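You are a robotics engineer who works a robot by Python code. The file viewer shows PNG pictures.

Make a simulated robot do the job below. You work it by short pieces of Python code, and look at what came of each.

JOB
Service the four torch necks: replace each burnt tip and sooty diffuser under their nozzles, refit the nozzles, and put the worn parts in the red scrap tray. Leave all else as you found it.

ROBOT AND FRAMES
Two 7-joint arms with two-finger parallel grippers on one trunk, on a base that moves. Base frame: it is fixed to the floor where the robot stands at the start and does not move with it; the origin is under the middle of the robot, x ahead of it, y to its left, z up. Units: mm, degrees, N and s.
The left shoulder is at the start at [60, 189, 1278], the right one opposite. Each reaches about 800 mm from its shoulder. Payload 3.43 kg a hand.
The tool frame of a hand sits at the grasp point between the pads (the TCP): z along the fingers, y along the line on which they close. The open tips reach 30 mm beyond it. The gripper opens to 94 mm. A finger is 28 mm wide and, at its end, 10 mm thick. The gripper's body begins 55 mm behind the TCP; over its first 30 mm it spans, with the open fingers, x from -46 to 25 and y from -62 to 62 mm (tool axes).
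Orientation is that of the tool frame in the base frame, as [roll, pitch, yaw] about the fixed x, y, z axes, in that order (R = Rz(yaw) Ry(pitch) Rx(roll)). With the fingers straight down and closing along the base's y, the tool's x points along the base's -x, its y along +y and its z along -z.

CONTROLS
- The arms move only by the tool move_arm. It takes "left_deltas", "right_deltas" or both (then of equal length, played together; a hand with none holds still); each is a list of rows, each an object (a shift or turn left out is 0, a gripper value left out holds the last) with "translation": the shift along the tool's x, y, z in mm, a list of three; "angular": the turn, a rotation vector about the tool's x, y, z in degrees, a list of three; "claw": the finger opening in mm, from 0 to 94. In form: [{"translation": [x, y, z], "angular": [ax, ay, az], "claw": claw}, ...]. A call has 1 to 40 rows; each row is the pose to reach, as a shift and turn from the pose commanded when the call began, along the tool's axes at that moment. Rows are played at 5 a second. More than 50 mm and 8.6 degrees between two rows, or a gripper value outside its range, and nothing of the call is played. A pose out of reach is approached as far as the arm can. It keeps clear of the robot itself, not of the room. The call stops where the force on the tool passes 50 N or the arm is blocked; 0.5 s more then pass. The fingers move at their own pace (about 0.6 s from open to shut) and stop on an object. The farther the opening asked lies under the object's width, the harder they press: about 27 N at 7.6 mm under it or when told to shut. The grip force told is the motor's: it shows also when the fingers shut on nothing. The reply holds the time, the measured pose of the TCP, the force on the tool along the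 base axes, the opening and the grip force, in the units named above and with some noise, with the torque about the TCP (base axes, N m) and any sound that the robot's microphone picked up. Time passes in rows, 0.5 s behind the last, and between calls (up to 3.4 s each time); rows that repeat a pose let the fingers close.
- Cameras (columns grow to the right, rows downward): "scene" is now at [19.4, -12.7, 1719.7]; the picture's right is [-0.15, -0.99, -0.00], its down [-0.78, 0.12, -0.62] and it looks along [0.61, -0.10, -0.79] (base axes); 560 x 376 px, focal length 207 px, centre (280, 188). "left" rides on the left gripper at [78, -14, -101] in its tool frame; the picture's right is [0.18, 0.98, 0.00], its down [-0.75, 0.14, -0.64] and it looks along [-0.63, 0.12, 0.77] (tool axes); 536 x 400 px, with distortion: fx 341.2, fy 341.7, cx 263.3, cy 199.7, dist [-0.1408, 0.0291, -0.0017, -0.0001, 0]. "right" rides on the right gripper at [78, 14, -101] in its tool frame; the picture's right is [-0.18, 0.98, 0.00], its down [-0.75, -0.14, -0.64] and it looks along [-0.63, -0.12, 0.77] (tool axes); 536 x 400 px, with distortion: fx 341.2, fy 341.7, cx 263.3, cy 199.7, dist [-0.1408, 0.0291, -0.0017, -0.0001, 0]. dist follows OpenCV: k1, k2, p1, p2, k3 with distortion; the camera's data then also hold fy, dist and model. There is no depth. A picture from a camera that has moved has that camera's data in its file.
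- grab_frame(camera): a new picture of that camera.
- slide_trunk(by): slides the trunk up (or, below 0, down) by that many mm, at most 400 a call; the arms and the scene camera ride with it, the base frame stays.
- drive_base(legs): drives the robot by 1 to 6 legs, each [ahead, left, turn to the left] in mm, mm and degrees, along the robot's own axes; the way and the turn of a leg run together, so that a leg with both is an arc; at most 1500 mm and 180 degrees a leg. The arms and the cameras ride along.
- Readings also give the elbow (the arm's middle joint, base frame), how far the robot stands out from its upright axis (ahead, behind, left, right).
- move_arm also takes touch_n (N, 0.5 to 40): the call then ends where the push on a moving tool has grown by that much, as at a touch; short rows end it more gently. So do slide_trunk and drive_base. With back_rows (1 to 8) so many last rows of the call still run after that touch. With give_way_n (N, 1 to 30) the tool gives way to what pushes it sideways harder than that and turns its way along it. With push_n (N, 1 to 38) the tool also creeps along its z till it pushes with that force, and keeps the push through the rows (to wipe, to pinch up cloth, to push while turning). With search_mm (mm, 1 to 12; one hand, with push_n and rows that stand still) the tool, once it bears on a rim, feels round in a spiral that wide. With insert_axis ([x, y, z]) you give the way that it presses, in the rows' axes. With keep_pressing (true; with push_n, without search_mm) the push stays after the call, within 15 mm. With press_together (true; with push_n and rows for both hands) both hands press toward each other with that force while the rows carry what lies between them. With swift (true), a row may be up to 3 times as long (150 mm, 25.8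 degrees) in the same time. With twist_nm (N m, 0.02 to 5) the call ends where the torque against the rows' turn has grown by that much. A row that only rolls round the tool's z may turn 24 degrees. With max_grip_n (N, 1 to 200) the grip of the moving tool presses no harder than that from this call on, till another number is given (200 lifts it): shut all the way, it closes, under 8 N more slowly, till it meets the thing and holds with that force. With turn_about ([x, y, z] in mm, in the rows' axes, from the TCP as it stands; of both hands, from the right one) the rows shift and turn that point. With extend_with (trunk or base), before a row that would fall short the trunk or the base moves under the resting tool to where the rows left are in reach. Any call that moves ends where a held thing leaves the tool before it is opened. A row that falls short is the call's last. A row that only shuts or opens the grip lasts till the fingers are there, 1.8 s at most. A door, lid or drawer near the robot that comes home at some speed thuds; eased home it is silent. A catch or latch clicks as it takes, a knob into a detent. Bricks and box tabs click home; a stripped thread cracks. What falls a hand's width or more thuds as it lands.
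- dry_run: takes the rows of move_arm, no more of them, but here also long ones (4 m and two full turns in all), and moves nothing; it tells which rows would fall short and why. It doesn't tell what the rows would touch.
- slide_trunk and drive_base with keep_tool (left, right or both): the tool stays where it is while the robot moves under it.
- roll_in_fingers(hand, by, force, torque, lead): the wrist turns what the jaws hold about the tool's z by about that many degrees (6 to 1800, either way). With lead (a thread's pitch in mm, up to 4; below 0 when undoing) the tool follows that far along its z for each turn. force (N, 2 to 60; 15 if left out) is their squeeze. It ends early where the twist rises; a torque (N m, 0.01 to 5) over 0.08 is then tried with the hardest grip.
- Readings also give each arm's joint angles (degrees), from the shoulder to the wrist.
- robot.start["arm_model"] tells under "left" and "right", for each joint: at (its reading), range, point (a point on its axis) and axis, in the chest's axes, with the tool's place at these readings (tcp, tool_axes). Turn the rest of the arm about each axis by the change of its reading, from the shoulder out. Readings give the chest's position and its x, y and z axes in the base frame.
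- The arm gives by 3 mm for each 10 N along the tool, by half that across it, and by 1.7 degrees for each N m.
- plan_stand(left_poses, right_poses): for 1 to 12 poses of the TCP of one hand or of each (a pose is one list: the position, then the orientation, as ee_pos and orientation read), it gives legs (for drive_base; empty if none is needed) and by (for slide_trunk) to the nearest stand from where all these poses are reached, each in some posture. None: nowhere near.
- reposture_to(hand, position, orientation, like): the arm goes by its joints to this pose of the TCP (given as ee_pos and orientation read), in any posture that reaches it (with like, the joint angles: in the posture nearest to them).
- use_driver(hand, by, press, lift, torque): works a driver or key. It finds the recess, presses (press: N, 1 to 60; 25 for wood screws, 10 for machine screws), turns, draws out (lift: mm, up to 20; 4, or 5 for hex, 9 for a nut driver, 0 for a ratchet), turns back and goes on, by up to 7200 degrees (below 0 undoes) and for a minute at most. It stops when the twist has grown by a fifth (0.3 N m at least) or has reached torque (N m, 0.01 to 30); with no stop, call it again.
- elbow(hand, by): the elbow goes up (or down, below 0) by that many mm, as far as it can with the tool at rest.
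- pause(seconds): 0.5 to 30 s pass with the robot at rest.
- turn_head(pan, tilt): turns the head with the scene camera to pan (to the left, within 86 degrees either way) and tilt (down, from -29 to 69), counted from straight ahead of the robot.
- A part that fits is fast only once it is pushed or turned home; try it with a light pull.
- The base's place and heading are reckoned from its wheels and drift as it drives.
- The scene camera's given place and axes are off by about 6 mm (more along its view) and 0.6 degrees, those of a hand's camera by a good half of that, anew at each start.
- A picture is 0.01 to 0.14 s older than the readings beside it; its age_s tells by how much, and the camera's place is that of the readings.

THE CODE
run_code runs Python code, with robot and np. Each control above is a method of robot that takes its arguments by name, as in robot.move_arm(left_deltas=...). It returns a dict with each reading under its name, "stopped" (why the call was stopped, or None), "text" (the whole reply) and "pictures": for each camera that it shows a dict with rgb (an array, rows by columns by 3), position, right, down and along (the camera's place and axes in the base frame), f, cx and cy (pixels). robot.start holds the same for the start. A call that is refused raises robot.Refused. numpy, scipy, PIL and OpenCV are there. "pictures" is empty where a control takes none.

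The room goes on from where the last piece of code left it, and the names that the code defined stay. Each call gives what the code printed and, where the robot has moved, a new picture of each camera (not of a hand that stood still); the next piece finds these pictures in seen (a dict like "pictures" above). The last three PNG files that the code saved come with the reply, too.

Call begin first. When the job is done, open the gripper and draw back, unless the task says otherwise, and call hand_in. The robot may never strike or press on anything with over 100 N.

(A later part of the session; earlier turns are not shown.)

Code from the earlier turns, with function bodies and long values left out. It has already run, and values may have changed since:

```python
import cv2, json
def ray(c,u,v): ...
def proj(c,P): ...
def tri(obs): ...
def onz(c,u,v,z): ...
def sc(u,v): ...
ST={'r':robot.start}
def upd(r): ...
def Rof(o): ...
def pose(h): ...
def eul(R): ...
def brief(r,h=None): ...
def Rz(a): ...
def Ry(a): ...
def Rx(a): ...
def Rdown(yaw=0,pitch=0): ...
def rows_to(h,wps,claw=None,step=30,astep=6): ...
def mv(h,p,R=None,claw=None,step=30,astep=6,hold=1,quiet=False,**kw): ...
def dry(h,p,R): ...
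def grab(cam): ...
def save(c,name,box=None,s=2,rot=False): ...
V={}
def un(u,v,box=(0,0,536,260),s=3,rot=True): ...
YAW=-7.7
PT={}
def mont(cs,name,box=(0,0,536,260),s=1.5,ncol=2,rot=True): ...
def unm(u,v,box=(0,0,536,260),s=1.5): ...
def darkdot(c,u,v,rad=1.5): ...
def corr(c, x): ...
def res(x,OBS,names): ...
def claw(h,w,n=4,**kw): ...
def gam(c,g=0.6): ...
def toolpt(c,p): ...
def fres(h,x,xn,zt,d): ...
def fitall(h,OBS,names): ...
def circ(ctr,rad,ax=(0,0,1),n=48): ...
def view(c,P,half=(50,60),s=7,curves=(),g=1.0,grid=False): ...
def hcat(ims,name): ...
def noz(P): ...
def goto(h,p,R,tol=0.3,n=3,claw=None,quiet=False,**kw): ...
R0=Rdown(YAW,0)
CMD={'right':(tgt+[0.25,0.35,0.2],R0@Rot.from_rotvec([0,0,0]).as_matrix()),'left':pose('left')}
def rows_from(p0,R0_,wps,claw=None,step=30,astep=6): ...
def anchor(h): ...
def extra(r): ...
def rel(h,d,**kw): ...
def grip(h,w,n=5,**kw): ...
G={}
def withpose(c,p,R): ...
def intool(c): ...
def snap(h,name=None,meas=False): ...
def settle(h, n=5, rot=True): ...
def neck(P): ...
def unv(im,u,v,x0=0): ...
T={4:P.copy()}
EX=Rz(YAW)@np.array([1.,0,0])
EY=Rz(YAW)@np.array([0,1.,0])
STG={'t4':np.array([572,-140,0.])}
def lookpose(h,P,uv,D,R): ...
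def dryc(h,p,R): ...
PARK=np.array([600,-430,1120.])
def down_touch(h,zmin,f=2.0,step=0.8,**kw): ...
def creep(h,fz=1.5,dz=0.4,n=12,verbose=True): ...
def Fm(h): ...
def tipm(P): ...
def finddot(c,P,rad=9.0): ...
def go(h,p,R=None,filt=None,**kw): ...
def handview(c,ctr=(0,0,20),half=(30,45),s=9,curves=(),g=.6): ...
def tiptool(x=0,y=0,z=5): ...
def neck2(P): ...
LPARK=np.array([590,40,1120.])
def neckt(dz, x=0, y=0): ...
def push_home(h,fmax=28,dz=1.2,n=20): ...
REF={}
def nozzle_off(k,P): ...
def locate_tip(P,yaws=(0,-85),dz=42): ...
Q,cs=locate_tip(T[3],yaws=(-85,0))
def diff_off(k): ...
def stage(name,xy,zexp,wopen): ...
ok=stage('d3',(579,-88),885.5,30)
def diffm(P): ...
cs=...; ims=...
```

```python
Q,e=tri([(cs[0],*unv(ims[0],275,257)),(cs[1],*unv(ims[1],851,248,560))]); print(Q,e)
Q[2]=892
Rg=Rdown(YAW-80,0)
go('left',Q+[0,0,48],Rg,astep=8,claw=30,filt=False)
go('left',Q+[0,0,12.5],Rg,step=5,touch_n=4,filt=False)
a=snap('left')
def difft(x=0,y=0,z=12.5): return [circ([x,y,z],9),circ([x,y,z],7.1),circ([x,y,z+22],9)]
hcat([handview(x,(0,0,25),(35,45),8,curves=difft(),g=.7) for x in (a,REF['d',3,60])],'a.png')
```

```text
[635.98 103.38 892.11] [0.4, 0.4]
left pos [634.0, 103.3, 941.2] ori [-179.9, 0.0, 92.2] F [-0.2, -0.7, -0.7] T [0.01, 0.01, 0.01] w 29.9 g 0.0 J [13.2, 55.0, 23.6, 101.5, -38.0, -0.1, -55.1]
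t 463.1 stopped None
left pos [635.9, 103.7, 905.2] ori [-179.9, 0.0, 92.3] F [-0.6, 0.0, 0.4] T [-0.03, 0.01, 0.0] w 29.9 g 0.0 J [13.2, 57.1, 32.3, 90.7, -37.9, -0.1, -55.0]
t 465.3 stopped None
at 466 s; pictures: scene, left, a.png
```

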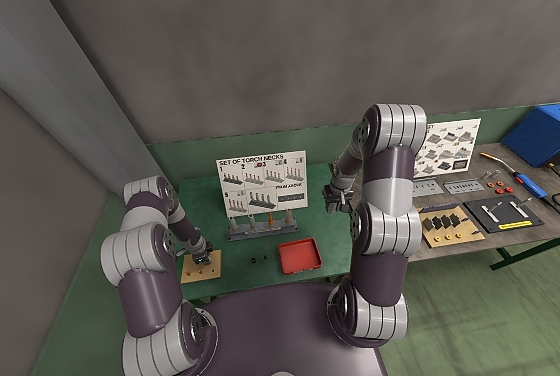

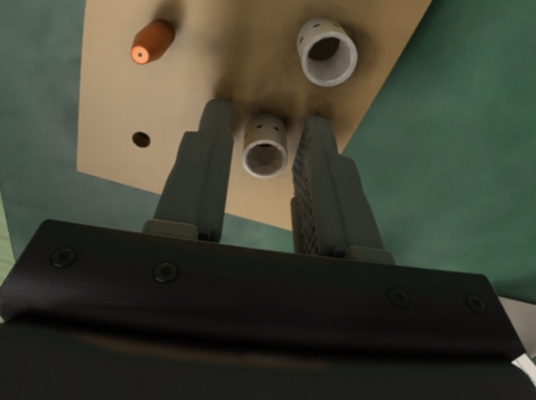

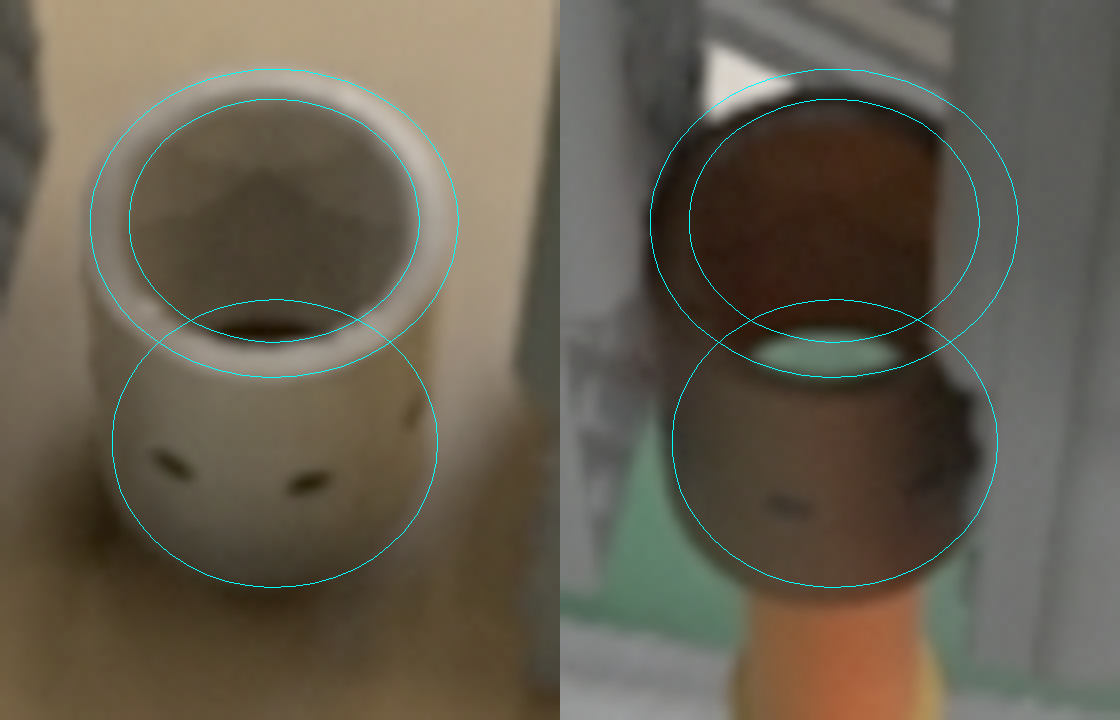

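```python
grip('left',0,n=8,max_grip_n=14); print(Fm('left'))
rel('left',[0,0,50],step=8,filt=False)
go('left',CMD['left'][0]+[-20,0,10],R0,astep=8,filt=False)
hn=snap('left')
go('left',[600,60,1105],R0)
go('left',T[3]+[-10,0,65],R0)
go('left',T[3]+[0,0,55],R0)
settle('left',4)
go('left',T[3]+[0,0,39.5],R0,filt=False)
a=snap('left')
def reg(ref,c,P,box=(14,14,14,14),mask=None):
    # shift (px) of the patch round tool point P, from ref to c
    u,v=proj(intool(ref),P)[0].round().astype(int)
    x0,x1,y0,y1=u-box[0],u+box[1],v-box[2],v+box[3]; m=10
    A=ref['rgb'][y0:y1,x0:x1].astype(np.float32); B=c['rgb'][y0-m:y1+m,x0-m:x1+m].astype(np.float32)
    k=8; A=cv2.resize(A,None,fx=k,fy=k,interpolation=cv2.INTER_CUBIC); B=cv2.resize(B,None,fx=k,fy=k,interpolation=cv2.INTER_CUBIC)
    s=cv2.matchTemplate(B,A,cv2.TM_CCOEFF_NORMED); _,mx,_,loc=cv2.minMaxLoc(s)
    d=np.array(loc)/k-m
    ct=intool(ref); Q=onz(ct,u+d[0],v+d[1],P[2])-onz(ct,u,v,P[2])
    print('reg px',d,'score',round(mx,3),'tool shift',Q)
    return Q
q=reg(REF['d',3,60],a,np.array([3,0,95.]),(14,14,14,12))
hcat([handview(hn,(0,0,25),(35,45),6,curves=difft(),g=.7)]+[handview(x,(0,0,55),(35,60),7,g=.7) for x in (a,REF['d',3,60])],'a.png')
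```

```text
left pos [636.4, 104.0, 905.2] ori [-179.9, 0.1, 92.3] F [0.5, -0.2, -0.3] T [0.01, 0.01, -0.03] w 17.5 g 12.7 J [13.3, 57.4, 31.7, 91.0, -38.1, -0.2, -55.0]
t 468.6 stopped None
[ 0.09 -0.11  0.03]
left pos [634.0, 103.5, 954.7] ori [180.0, 0.1, 92.3] F [-0.5, -0.6, -0.2] T [-0.01, 0.02, 0.02] w 17.5 g 12.7 J [13.4, 54.6, 18.7, 106.8, -38.5, -0.2, -54.6]
t 470.5 stopped None
left pos [613.6, 103.2, 965.1] ori [-180.0, -0.1, 172.4] F [0.1, -0.1, -0.4] T [0.04, 0.0, 0.03] w 17.5 g 12.8 J [13.4, 47.6, 27.5, 106.6, 0.3, -1.6, -13.3]
t 473.0 stopped None
left pos [599.0, 61.8, 1105.9] ori [179.9, 0.1, 172.4] F [-0.6, -0.6, 0.1] T [-0.02, 0.0, 0.01] w 17.5 g 12.7 J [5.6, 22.2, 21.3, 123.4, -0.1, 13.1, -5.2]
t 475.4 stopped None
left pos [674.6, -200.0, 1103.7] ori [179.8, 0.1, 172.4] F [0.5, 0.2, 0.0] T [0.01, -0.02, 0.0] w 17.5 g 12.6 J [-28.9, 45.1, 9.8, 87.3, -0.1, 37.7, 29.3]
t 478.6 stopped None
left pos [684.4, -200.7, 1096.8] ori [179.8, 0.1, 172.4] F [-0.3, 0.6, 0.1] T [0.0, 0.04, -0.01] w 17.5 g 12.7 J [-28.0, 47.3, 9.6, 85.0, -0.1, 38.0, 28.4]
t 479.5 stopped None
settle [ 684.12 -199.77 1095.97] [179.95  -0.02 172.22] [0.24 0.33 1.03]
left pos [683.3, -197.2, 1080.1] ori [-179.9, 0.2, 172.3] F [-0.8, -0.4, 0.9] T [-0.01, -0.03, 0.01] w 17.5 g 12.7 J [-27.8, 48.7, 10.7, 84.4, 0.0, 35.9, 28.1]
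t 484.1 stopped None
reg px [-3.   -0.88] score 0.977 tool shift [ 0.19 -1.8  -0.  ]
at 485 s; pictures: scene, left, a.png
```

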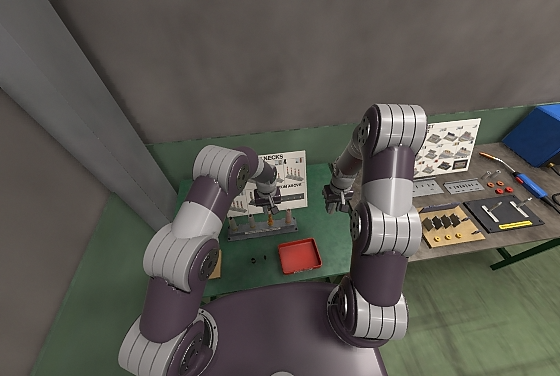

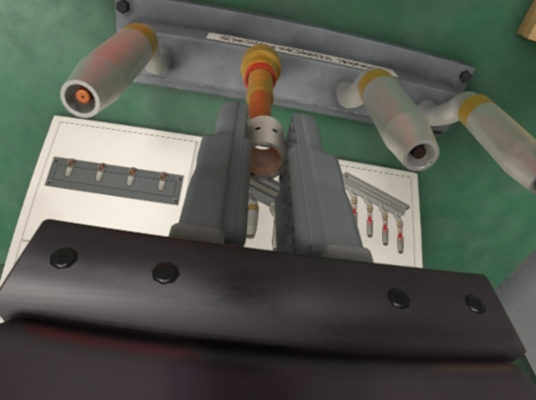

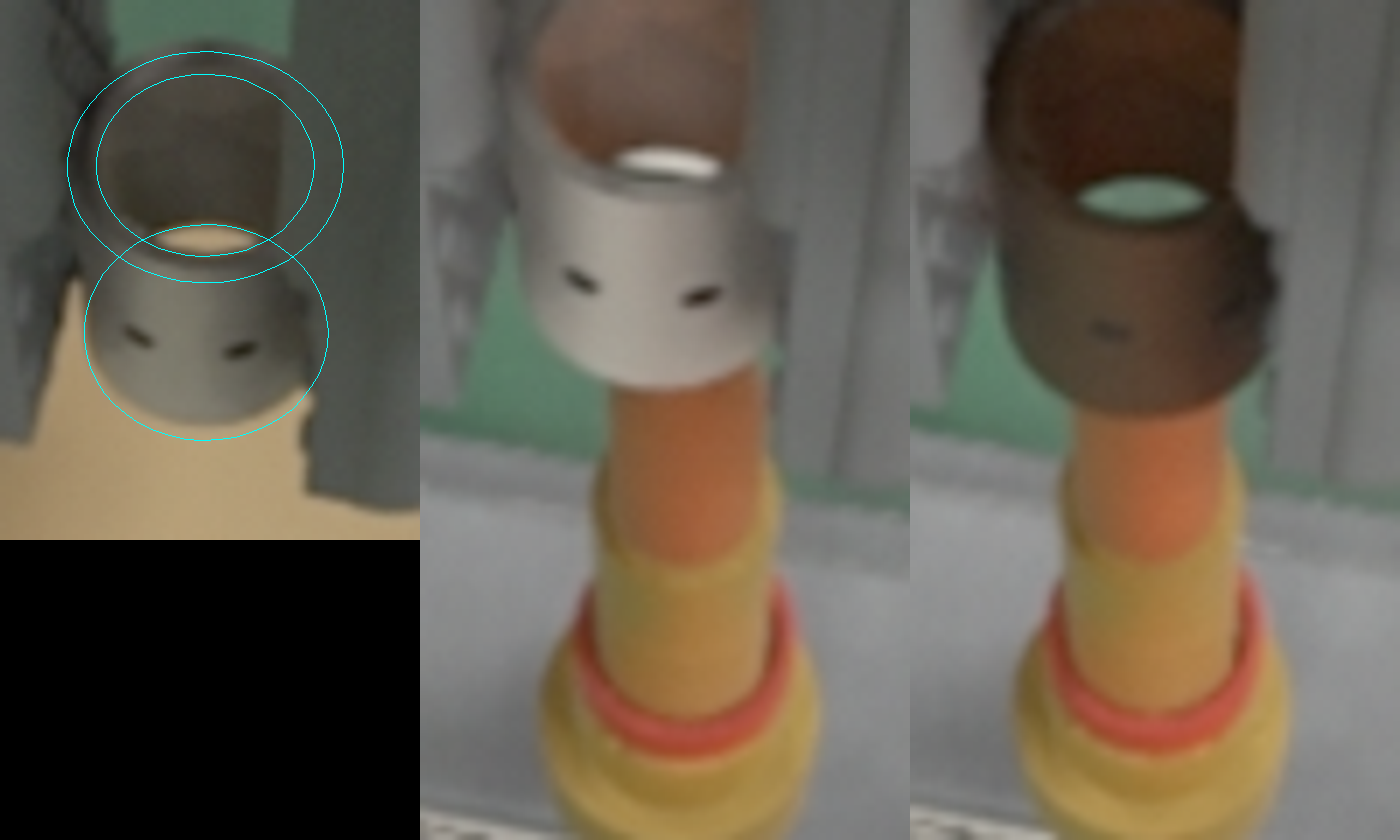

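```python
def trel(h,d,**kw): return rel(h,CMD[h][1]@np.array(d,float),filt=False,**kw)
trel('left',[1.5,-1.8,0])
p=CMD['left'][0].copy(); p[2]=T[3][2]+12
go('left',p,None,step=2,touch_n=2.5,filt=False)
a=snap('left')
q=reg(REF['d',3,31],a,np.array([3,0,68.]),(14,14,14,10))
hcat([handview(x,(0,0,35),(35,55),9,g=.7,curves=difft(-1,0,12.5) if x is a else difft(0,0,14)) for x in (a,REF['d',3,31])],'a.png')
```

```text
left pos [683.7, -199.8, 1078.9] ori [-180.0, 0.2, 172.3] F [0.2, -0.3, -0.7] T [-0.06, 0.0, -0.01] w 17.5 g 12.8 J [-28.0, 48.7, 10.7, 84.4, 0.0, 35.9, 28.3]
t 485.2 stopped None
left pos [682.6, -198.7, 1052.0] ori [-180.0, 0.2, 172.3] F [0.4, -0.5, 0.2] T [-0.05, -0.02, -0.04] w 17.5 g 12.7 J [-28.1, 52.0, 11.8, 82.8, 0.0, 33.2, 28.4]
t 488.6 stopped None
reg px [0.   2.75] score 0.975 tool shift [-1.49  0.29  0.  ]
at 489 s; pictures: scene, left, a.png
```

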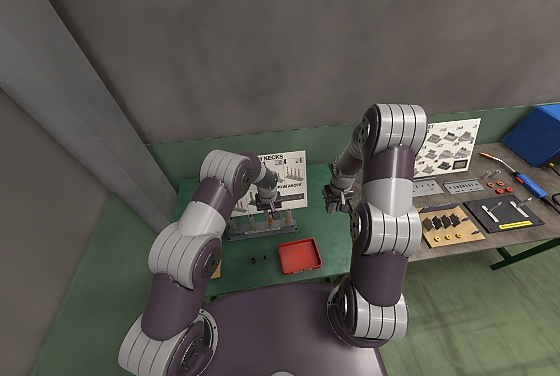

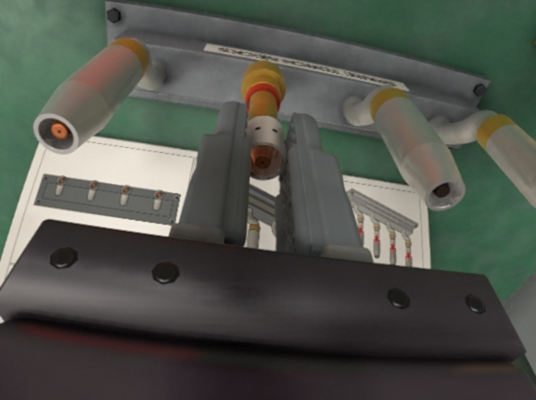

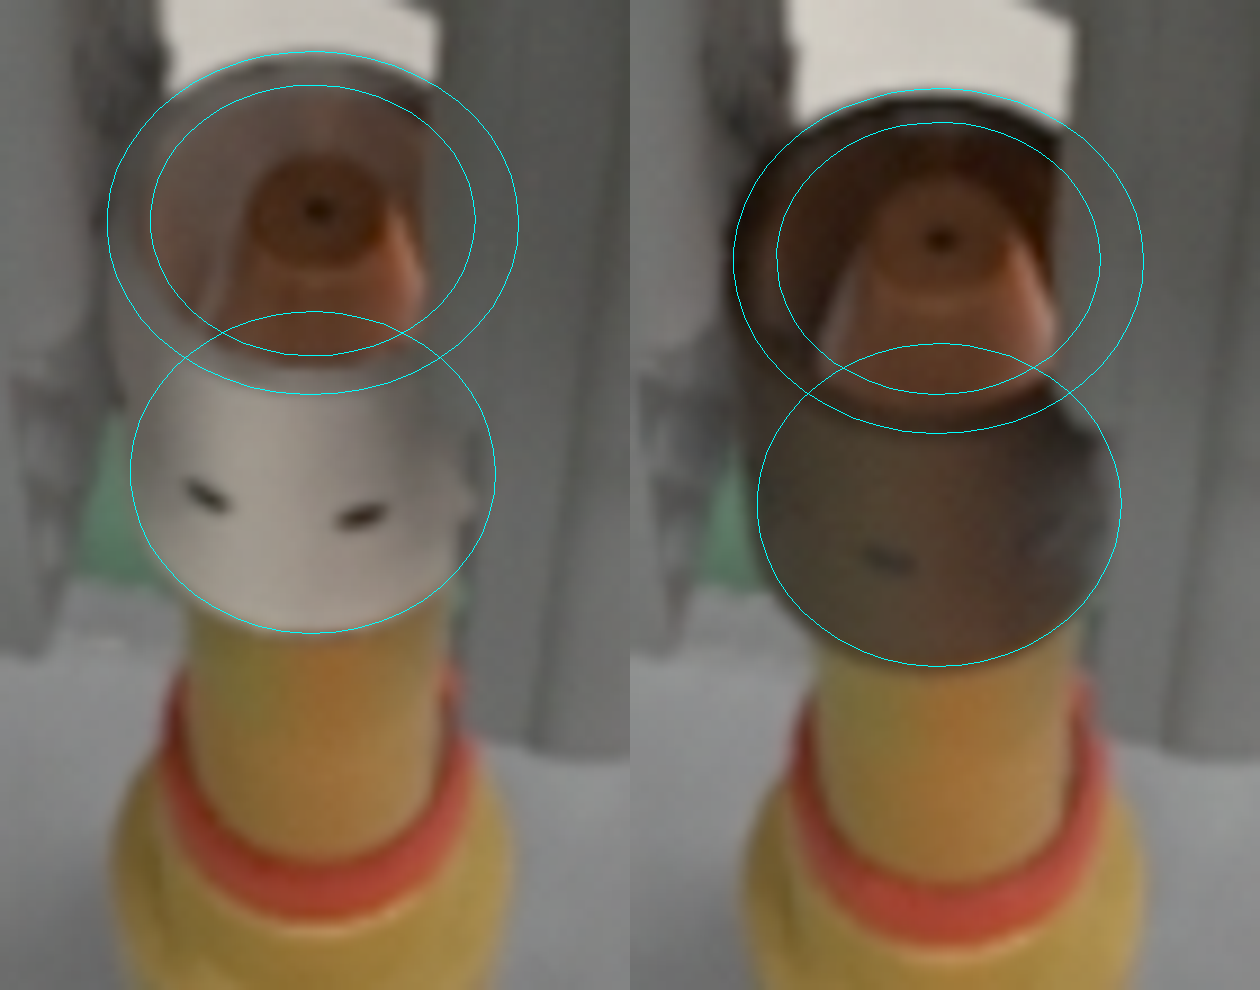

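```python
trel('left',[-0.3,0.1,0],quiet=True)
r=down_touch('left',1016,f=2.5,step=0.7)
r=upd(robot.pause(seconds=0.6)); print(CMD['left'][0],Fm('left'))
a=snap('left')
hcat([handview(x,(0,0,30),(35,55),9,g=.7) for x in (a,REF['d',3,0])],'a.png')
```

```text
Traceback (most recent call last):
  File "code55", line 3, in <module>
    r=down_touch('left',1016,f=2.5,step=0.7)
  File "code35", line 6, in down_touch
    r=go(h,[p[0],p[1],zmin],None,step=step,touch_n=f,hold=1,filt=False,**kw)
  File "code40", line 5, in go
    return _go(h,p,R,filt=filt,**kw)
  File "code27", line 21, in go
    r=upd(robot.move_arm(**{h+'_deltas':rows},**kw))
          ~~~~~~~~~~~~~~^^^^^^^^^^^^^^^^^^^^^^^^^^^
Refused: the rows must be a list of 1 to 40 entries
at 490 s; pictures: scene
```

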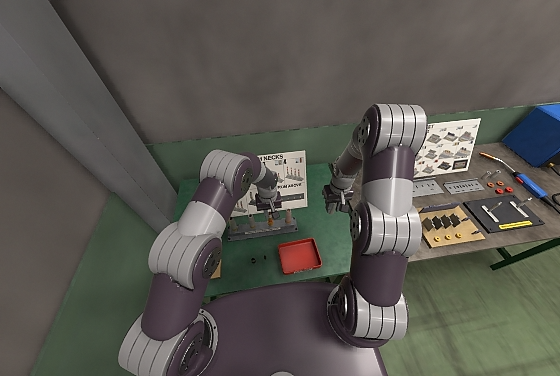

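```python
r=down_touch('left',1036,f=2.5,step=0.7)
if not r['stopped']: r=down_touch('left',1016,f=2.5,step=0.7)
r=upd(robot.pause(seconds=0.6)); print(CMD['left'][0],Fm('left'))
a=snap('left')
hcat([handview(x,(0,0,30),(35,55),9,g=.7) for x in (a,REF['d',3,0])],'a.png')
```

```text
left pos [683.7, -197.9, 1048.3] ori [-179.9, 0.2, 172.3] F [0.4, 0.2, -0.3] T [0.03, 0.01, -0.01] w 17.5 g 13.5 J [-28.0, 52.5, 11.9, 82.4, 0.0, 33.0, 28.3]
t 492.1 stopped stopped in row 9 (left hand): the force on the tool changed by as much as was asked; the commanded pose now lies on the row's line, as far along as the tool got
  >> ["stopped in row 9 (left hand): the force on the tool changed by as much as was asked; the commanded pose now lies on the row's line, as far along as the tool got"]
[ 683.14 -200.31 1048.3 ] [0.56 0.44 0.18]
at 493 s; pictures: scene, left, a.png
```

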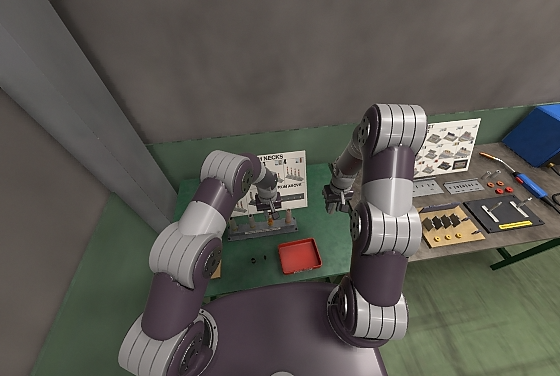

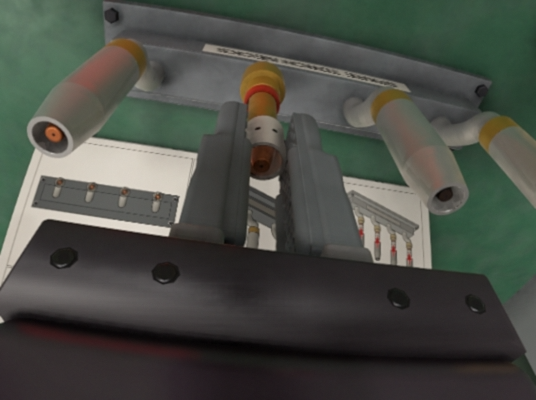

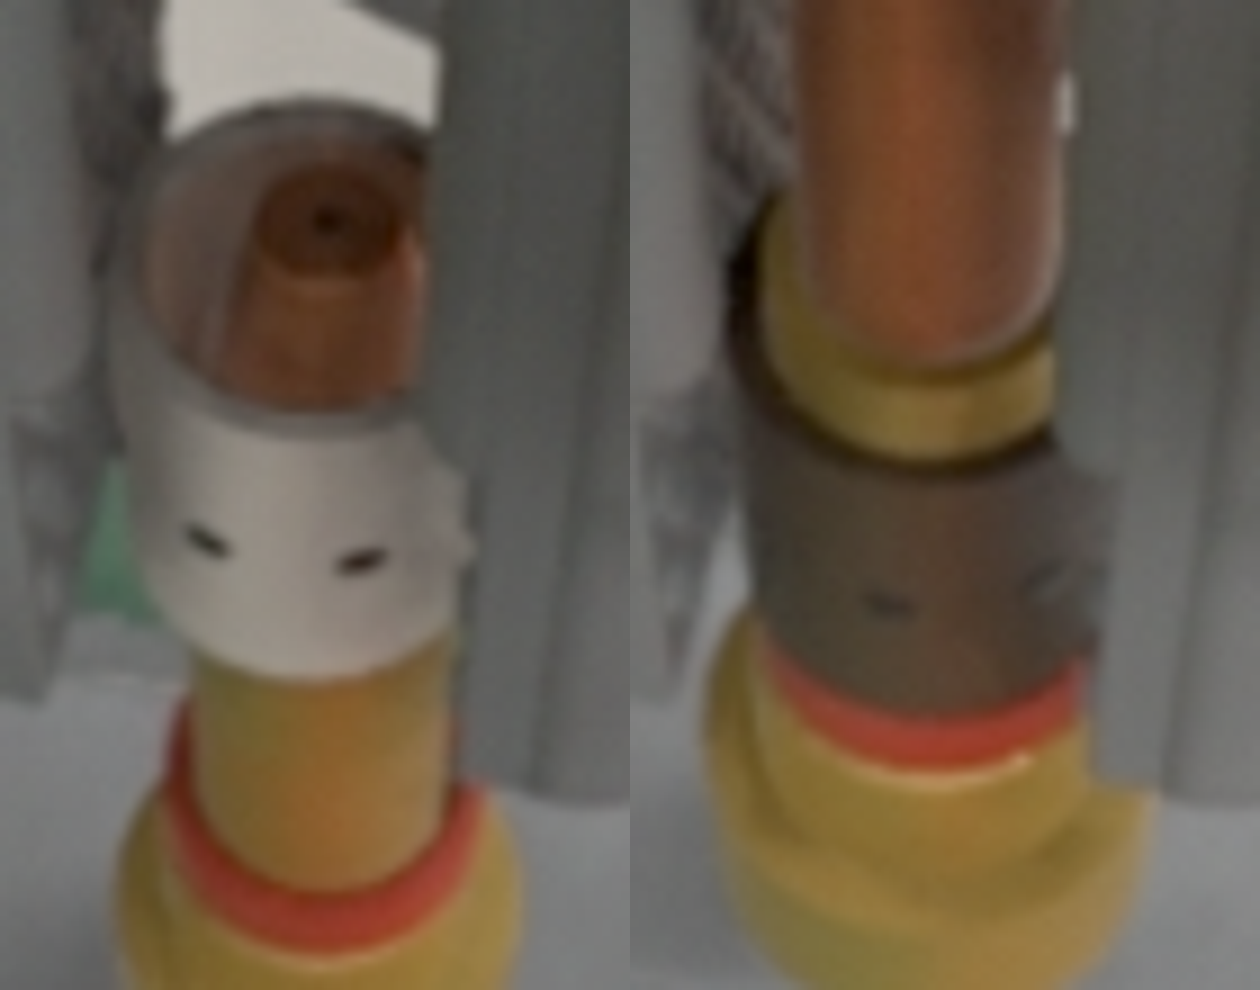

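```python
trel('left',[0,-0.6,-3.5],quiet=True,hold=3)
a=snap('left')
q=reg(REF['d',3,31],a,np.array([3,0,68.]),(14,14,14,10))
r=down_touch('left',1036,f=2.5,step=0.7)
if not r['stopped']: r=down_touch('left',1016,f=2.5,step=0.7)
r=upd(robot.pause(seconds=0.6)); print(CMD['left'][0],Fm('left'))
b=snap('left')
hcat([handview(x,(0,0,30),(30,55),9,g=.7) for x in (a,b,REF['d',3,0])],'a.png')
```

```text
reg px [1.12 1.88] score 0.973 tool shift [-0.9   0.77  0.  ]
left pos [682.2, -199.3, 1048.1] ori [-180.0, 0.2, 172.3] F [0.2, 0.4, 0.1] T [0.01, 0.03, 0.05] w 17.5 g 13.2 J [-28.1, 52.4, 12.0, 82.4, 0.0, 33.0, 28.4]
t 497.1 stopped stopped in row 10 (left hand): the force on the tool changed by as much as was asked; the commanded pose now lies on the row's line, as far along as the tool got
  >> ["stopped in row 10 (left hand): the force on the tool changed by as much as was asked; the commanded pose now lies on the row's line, as far along as the tool got"]
[ 683.06 -200.91 1048.1 ] [-0.31  0.06 -0.3 ]
at 498 s; pictures: scene, a.png
```

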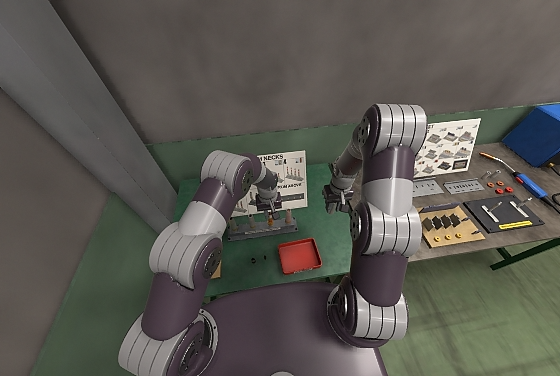

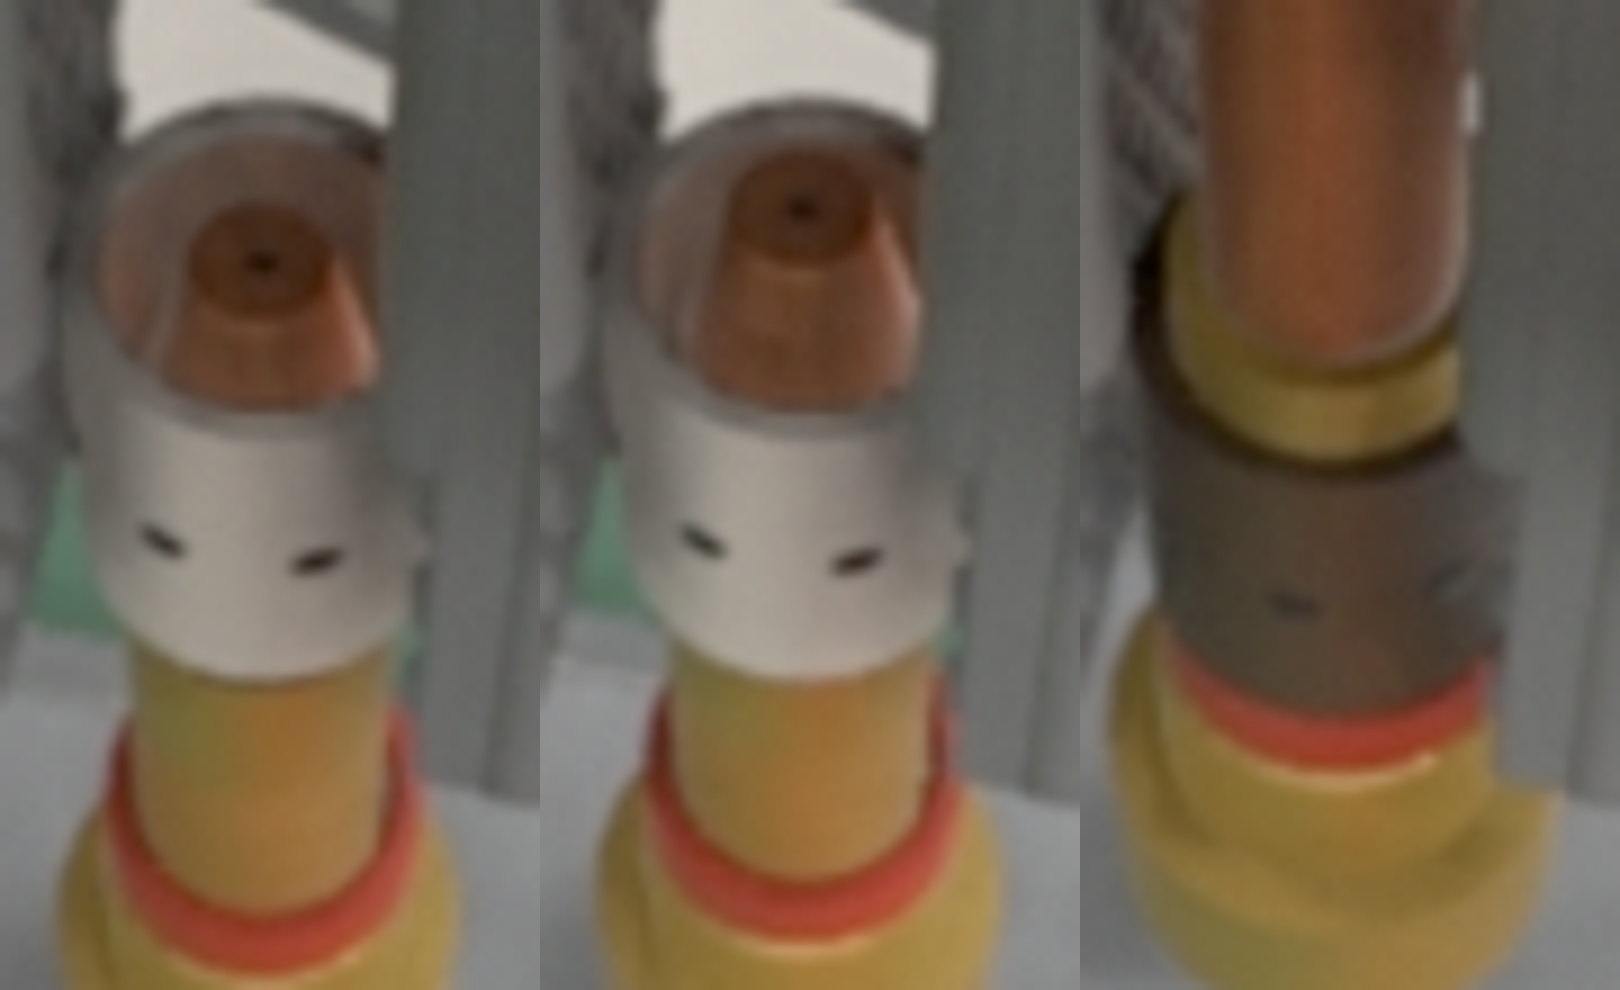

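```python
creep('left',fz=1.8,dz=0.4,n=6)
for i in range(5):
    r=trel('left',[0.3,0.08,0],quiet=True,hold=5); print(CMD['left'][0],Fm('left'),r['left_wrist_torque'])
    if Fm('left')[2]<0.7: break
b=snap('left')
hcat([handview(x,(0,0,30),(30,55),9,g=.7) for x in (b,)],'a.png')
```

```text
1047.7 [682.3, -199.4, 1047.9] [-1.5  0.4  1.5] [0.02, 0.02, 0.0]
1047.3 [682.2, -199.3, 1047.8] [-1.   0.3  2.2] [-0.03, 0.05, 0.0]
[ 682.77 -200.79 1047.3 ] [-1.35 -0.1   2.3 ] [-0.02, 0.06, 0.0]
[ 682.49 -200.67 1047.3 ] [-1.76 -0.28  1.56] [-0.02, 0.02, -0.01]
[ 682.2  -200.55 1047.3 ] [-1.48 -0.62  0.33] [-0.05, 0.05, -0.04]
at 505 s; pictures: scene, a.png
```

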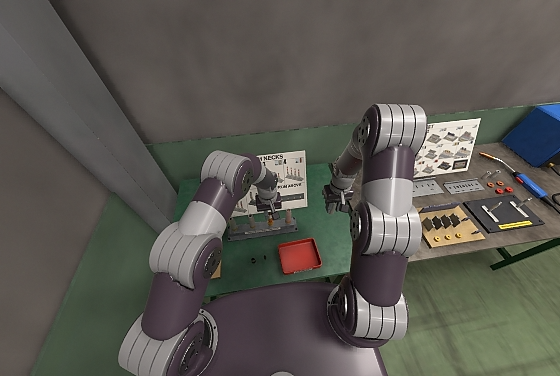

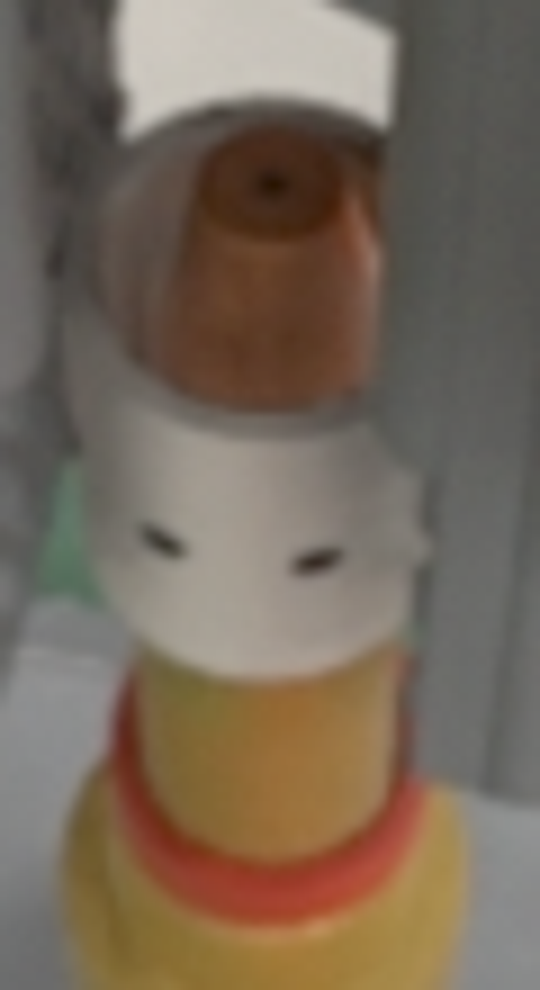

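```python
r=upd(robot.pause(seconds=0.6)); brief(r,'left'); print(CMD['left'][0],Fm('left'))
rel('left',[-0.4,-0.15,0],quiet=True,hold=4,filt=False); print(Fm('left'))
r=down_touch('left',1036,f=3,step=0.7)
r=upd(robot.pause(seconds=0.6)); print(CMD['left'][0],Fm('left'))
if CMD['left'][0][2]<1037:
    r=down_touch('left',1016,f=3,step=0.7)
    r=upd(robot.pause(seconds=0.6)); print(CMD['left'][0],Fm('left'))
b=snap('left')
hcat([handview(x,(0,0,30),(30,55),9,g=.7) for x in (b,REF['d',3,0])],'a.png')
```

```text
left pos [681.5, -198.8, 1047.4] ori [-179.9, 0.1, 172.3] F [-0.7, -0.1, 0.2] T [0.0, 0.06, -0.01] w 17.5 g 13.0 J [-28.1, 52.6, 12.1, 82.3, 0.1, 32.8, 28.3]
t 505.4 stopped None
[ 682.2  -200.55 1047.3 ] [-1.49 -0.54 -0.28]
[-1.31 -0.75 -0.09]
left pos [682.6, -199.7, 1036.3] ori [-179.9, 0.2, 172.3] F [0.2, -0.8, -0.7] T [0.0, -0.01, 0.01] w 17.5 g 12.5 J [-28.1, 53.9, 12.5, 81.6, 0.0, 31.8, 28.4]
t 510.3 stopped None
[ 681.8 -200.7 1036. ] [-0.26 -0.32 -0.53]
left pos [682.6, -198.3, 1023.0] ori [-180.0, 0.1, 172.3] F [0.1, -1.1, 1.9] T [-0.01, 0.03, -0.01] w 17.5 g 13.1 J [-28.1, 55.8, 12.9, 80.4, 0.0, 30.7, 28.4]
t 516.3 stopped stopped in row 25 (left hand): the force on the tool changed by as much as was asked; the commanded pose now lies on the row's line, as far along as the tool got
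  >> ["stopped in row 25 (left hand): the force on the tool changed by as much as was asked; the commanded pose now lies on the row's line, as far along as the tool got"]
[ 681.8 -200.7 1023. ] [0.92 0.34 0.54]
at 517 s; pictures: scene, left, a.png
```

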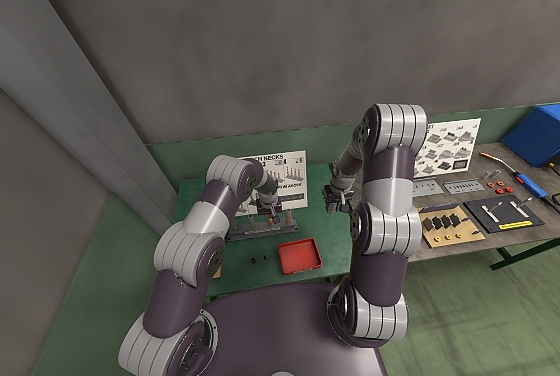

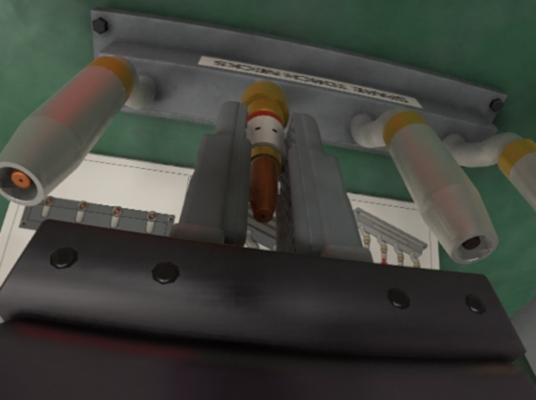

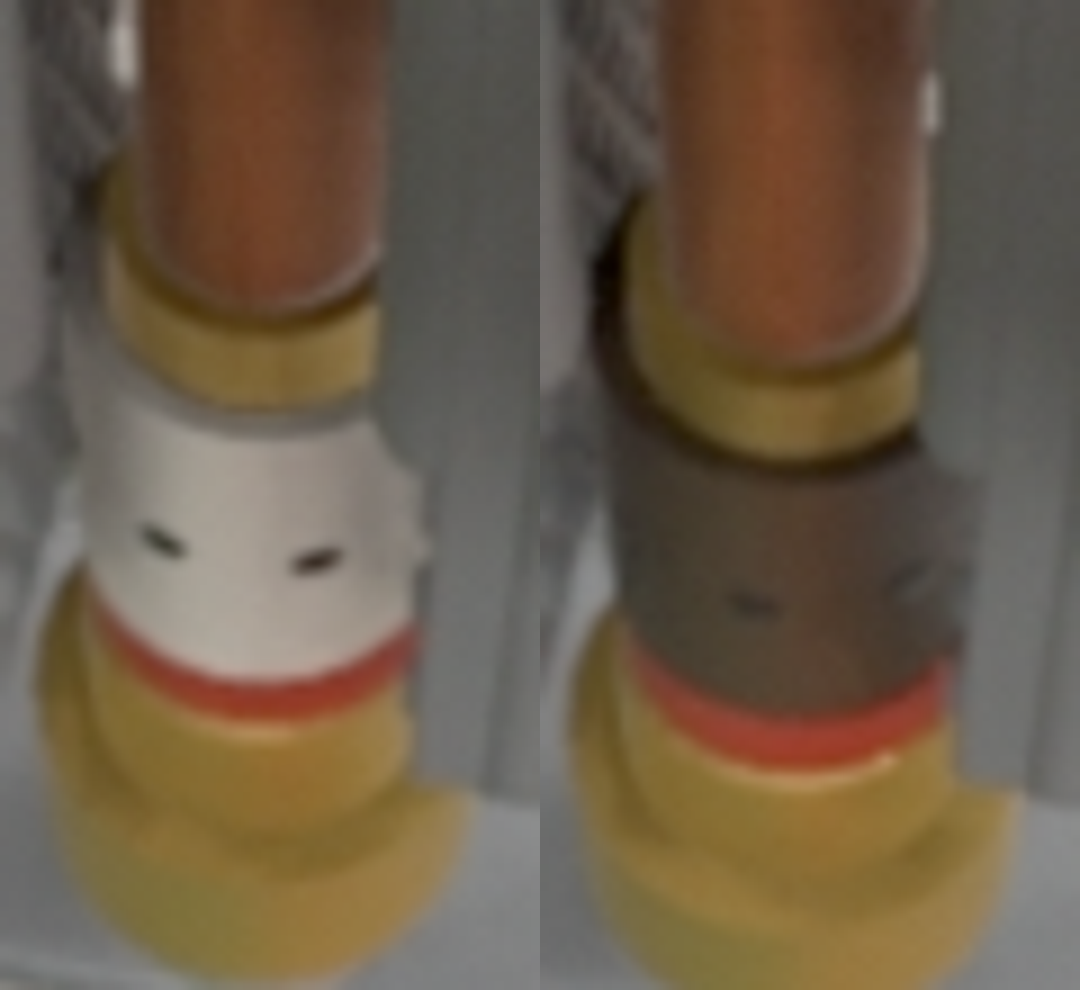

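```python
creep('left',fz=3,dz=0.4,n=6)
grip('left',23,n=4); grip('left',34,n=2)
rel('left',[0,0,70],step=8,filt=False,touch_n=5)
def sideview(k,name=None):
    p=T[k]-72*EX; p[2]=1090
    go('left',p,R0,claw=94,quiet=True)
    p[2]=1050
    go('left',p,Rdown(YAW,25),quiet=True)
    c=snap('left',name)
    p=T[k]-80*EX; p[2]=1100
    go('left',p,R0,quiet=True)
    return c
c=sideview(3,'L3c')
hcat([view(c,T[3]-[0,0,35],(35,70),7,g=.8),view(V['L4c'],T[4]-[0,0,35],(35,70),7,g=.8)],'a.png')
```

```text
1022.6 [682.2, -198.7, 1023.0] [1.7 0.3 0.8] [-0.02, -0.02, 0.01]
1022.2 [682.3, -198.7, 1022.9] [ 0.3 -0.2  3.5] [-0.01, 0.01, 0.01]
left pos [682.8, -199.8, 1021.4] ori [-180.0, 0.1, 172.3] F [-0.6, -0.6, -0.2] T [0.02, 0.04, 0.03] w 23.4 g 0.0 J [-28.2, 56.0, 12.9, 80.2, 0.0, 30.8, 28.5]
t 520.8 stopped None
left pos [680.6, -199.8, 1022.6] ori [179.9, -0.1, 172.3] F [0.8, 1.2, -0.8] T [-0.02, 0.01, 0.04] w 34.3 g 0.1 J [-28.2, 55.9, 12.9, 80.3, -0.1, 30.8, 28.6]
t 521.6 stopped None
left pos [682.0, -199.3, 1091.1] ori [179.9, -0.1, 172.3] F [-0.7, 0.3, -0.1] T [0.01, -0.01, 0.0] w 34.3 g 0.1 J [-28.1, 47.0, 11.1, 84.5, -0.1, 37.4, 28.5]
t 525.0 stopped None
at 530 s; pictures: scene, left, a.png
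```

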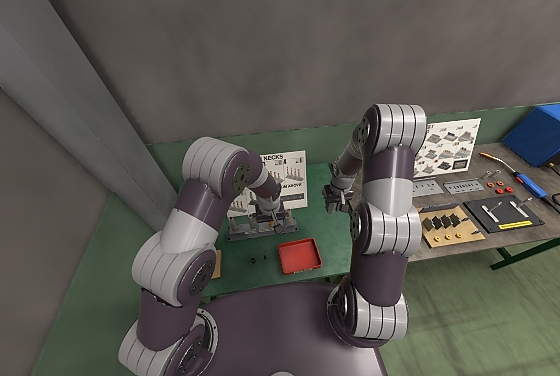

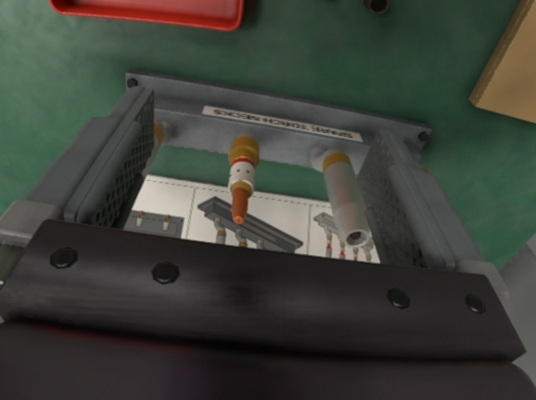

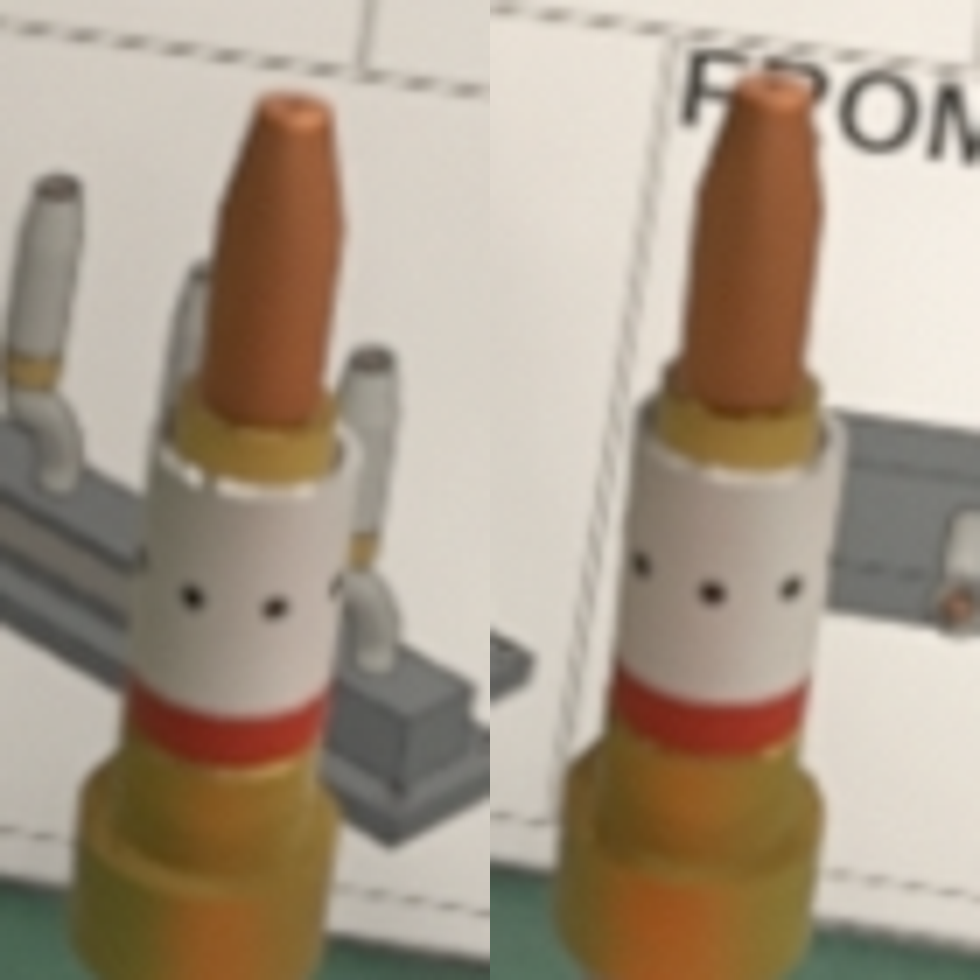

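```python
go('left',LPARK,R0)
def nozzle_align(k):
    h='right'; P,R=G[k]['cmd']; P=np.array([P[0],P[1],1018.])
    go(h,P+[0,0,105],R,quiet=True)
    settle(h,4)
    go(h,P+[0,0,80],R,step=8,touch_n=4,filt=False)
    a=snap(h); q=reg(REF[k,80],a,np.array([10,0,128.]),(17,17,12,7))
    if np.linalg.norm(q)>4: return a,a
    trel(h,[q[0],q[1],0],quiet=True)
    p=CMD[h][0].copy(); p[2]=1066
    r=go(h,p,None,step=3,touch_n=3,filt=False)
    if r['stopped']: return a,snap(h)
    for i in range(3):
        b=snap(h); q=reg(REF[k,48],b,np.array([10,0,96.]),(18,18,13,8))
        if np.linalg.norm(q)<0.4 or i==2: break
        trel(h,[q[0]*.8,q[1]*.8,0],quiet=True,hold=3)
    return a,b
a,b=nozzle_align(3)
hcat([handview(x,(0,0,60),(40,55),7,g=.8) for x in (b,REF[3,48])],'a.png')
```

```text
left pos [585.8, 41.9, 1121.5] ori [-179.9, 0.2, 172.6] F [-0.2, 0.6, 0.1] T [0.01, 0.02, -0.02] w 93.4 g 0.1 J [1.7, 20.8, 17.0, 128.5, 0.5, 13.3, -1.7]
t 532.0 stopped None
settle [ 681.65 -198.9  1121.92] [-179.82    0.17  172.6 ] [0.38 0.31 0.76]
right pos [681.6, -198.5, 1096.1] ori [-179.8, -0.1, 172.3] F [-0.1, -0.2, -2.1] T [0.0, 0.0, 0.01] w 24.7 g 27.3 J [-21.4, 48.9, -0.8, 99.4, -0.3, 32.4, 21.5]
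t 539.4 stopped None
reg px [0.   2.75] score 0.979 tool shift [-1.69 -0.36  0.  ]
right pos [683.1, -199.8, 1067.7] ori [-179.8, -0.1, 172.3] F [-0.4, -0.1, -0.7] T [-0.02, 0.01, -0.02] w 24.7 g 27.1 J [-21.3, 52.8, 0.5, 97.1, -0.3, 29.5, 21.3]
t 543.5 stopped None
reg px [ 0.75 -0.88] score 0.944 tool shift [0.4  0.51 0.  ]
reg px [ 0.75 -0.88] score 0.944 tool shift [0.4  0.51 0.  ]
reg px [-0.5   0.88] score 0.983 tool shift [-0.43 -0.38  0.  ]
at 547 s; pictures: scene, right, left, a.png
```

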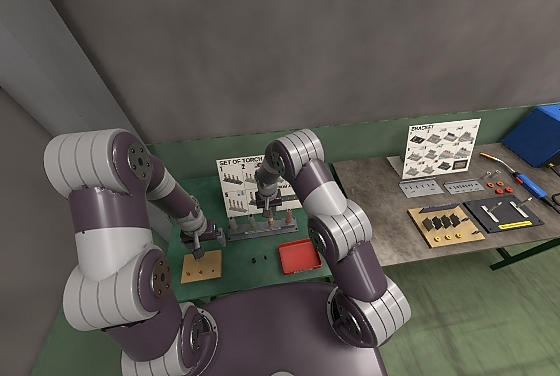

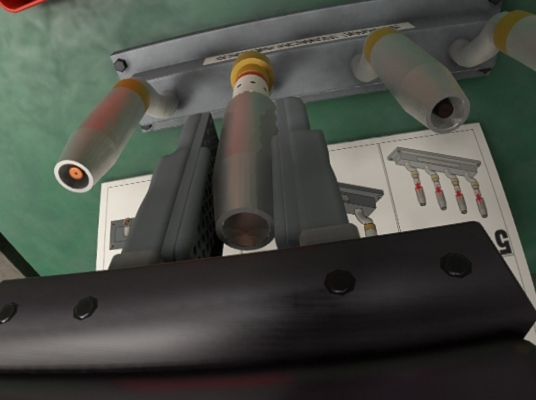

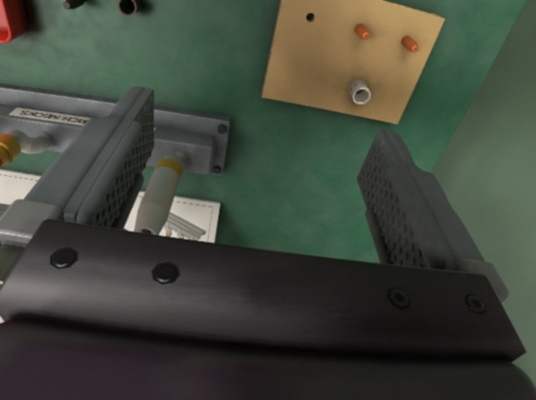

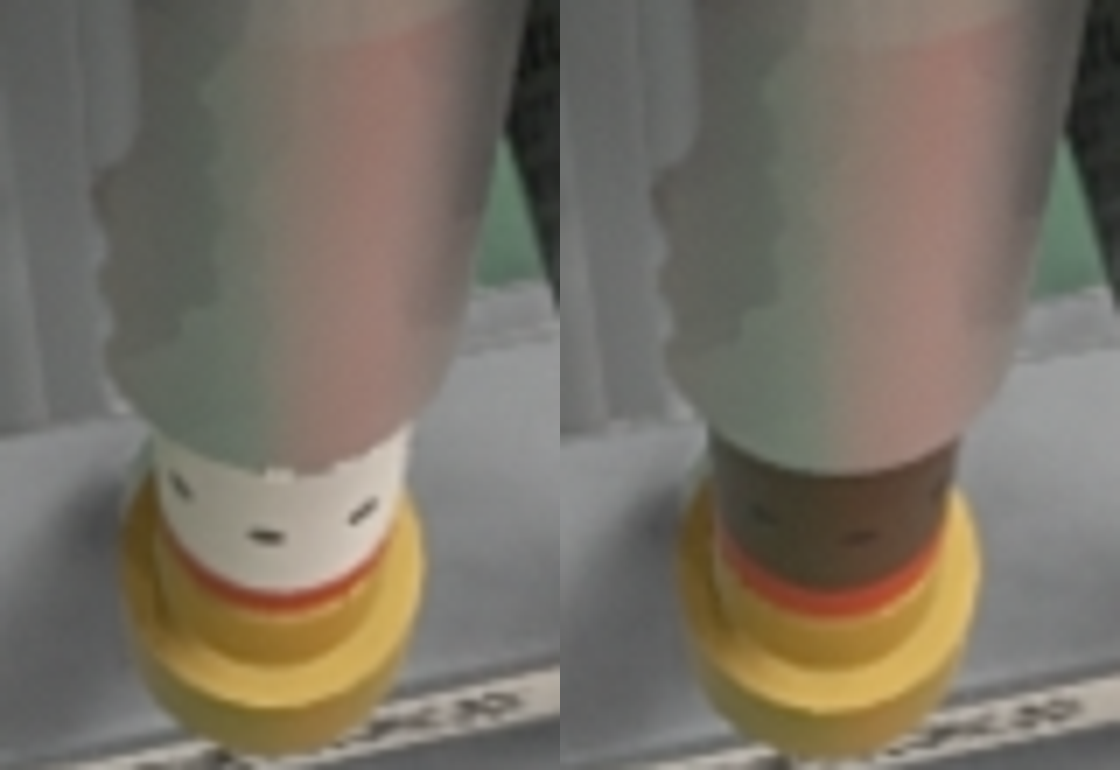

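```python
def qgo(h,d,**kw):
    # small move without the off-command warning
    p0,Ra=CMD[h]; rows,pe,Re=rows_from(p0,Ra,[(p0+np.array(d,float),None)],step=kw.pop('step',30)); rows+=[rows[-1]]*kw.pop('hold',3)
    r=upd(robot.move_arm(**{h+'_deltas':rows},**kw)); CMD[h]=(pe,Re)
    if r['stopped']: anchor(h); print(r['stopped'])
    for l in extra(r):
        if 'heard' in l: print('  >>',l)
    return r
def nozzle_push(k):
    h='right'
    r=down_touch(h,1030,f=4,step=1.0)
    r=upd(robot.pause(seconds=0.6)); F=Fm(h); print(CMD[h][0],F)
    if CMD[h][0][2]>1034: return False
    qgo(h,[np.clip(F[0]*.2,-.6,.6),np.clip(F[1]*.2,-.6,.6),0])
    sn=False
    for i in range(22):
        r=qgo(h,[0,0,-1.2]); F=Fm(h); print(round(CMD[h][0][2],1),r[h+'_ee_pos'][2],F)
        if 'snap' in r['text']: sn=True
        if r['stopped'] or (sn and F[2]>15.5) or F[2]>21 or CMD[h][0][2]<1009: break
    return sn
ok=nozzle_push(3); print(ok)
b=snap('right')
hcat([handview(x,(0,0,15),(50,95),5,g=.8) for x in (b,REF[3,0])],'a.png')
```

```text
right pos [683.0, -199.0, 1031.3] ori [-179.8, -0.1, 172.3] F [0.8, -0.1, -1.2] T [0.0, 0.0, 0.01] w 24.7 g 26.7 J [-21.4, 57.3, 2.2, 94.5, -0.4, 25.9, 21.5]
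t 554.4 stopped None
[ 683.65 -198.92 1030.  ] [ 0.41 -0.03 -1.04]
1028.8 1028.4 [-1.07 -1.21 -0.36]
1027.6 1027.8 [-0.67 -1.8   0.79]
1026.4 1027.4 [-2.77 -1.74  1.48]
1025.2 1027.6 [-1.35 -1.57  4.  ]
1024.0 1027.0 [-1.2  -2.11  2.72]
1022.8 1026.6 [-2.92 -1.32  4.03]
1021.6 1024.5 [-3.5  -1.08  5.58]
1020.4 1024.6 [-3.65 -1.51  8.51]
1019.2 1024.1 [-2.94 -2.6  10.85]
1018.0 1023.8 [-2.37 -2.53 11.28]
1016.8 1023.4 [-2.66 -2.68 13.3 ]
1015.6 1020.4 [-2.53 -2.17 11.  ]
  >> heard: snap
1014.4 1019.3 [-2.23 -2.34 10.91]
1013.2 1020.2 [-2.77 -2.65 12.78]
1012.0 1020.2 [-3.17 -3.39 16.78]
True
at 570 s; pictures: scene, right, a.png
```

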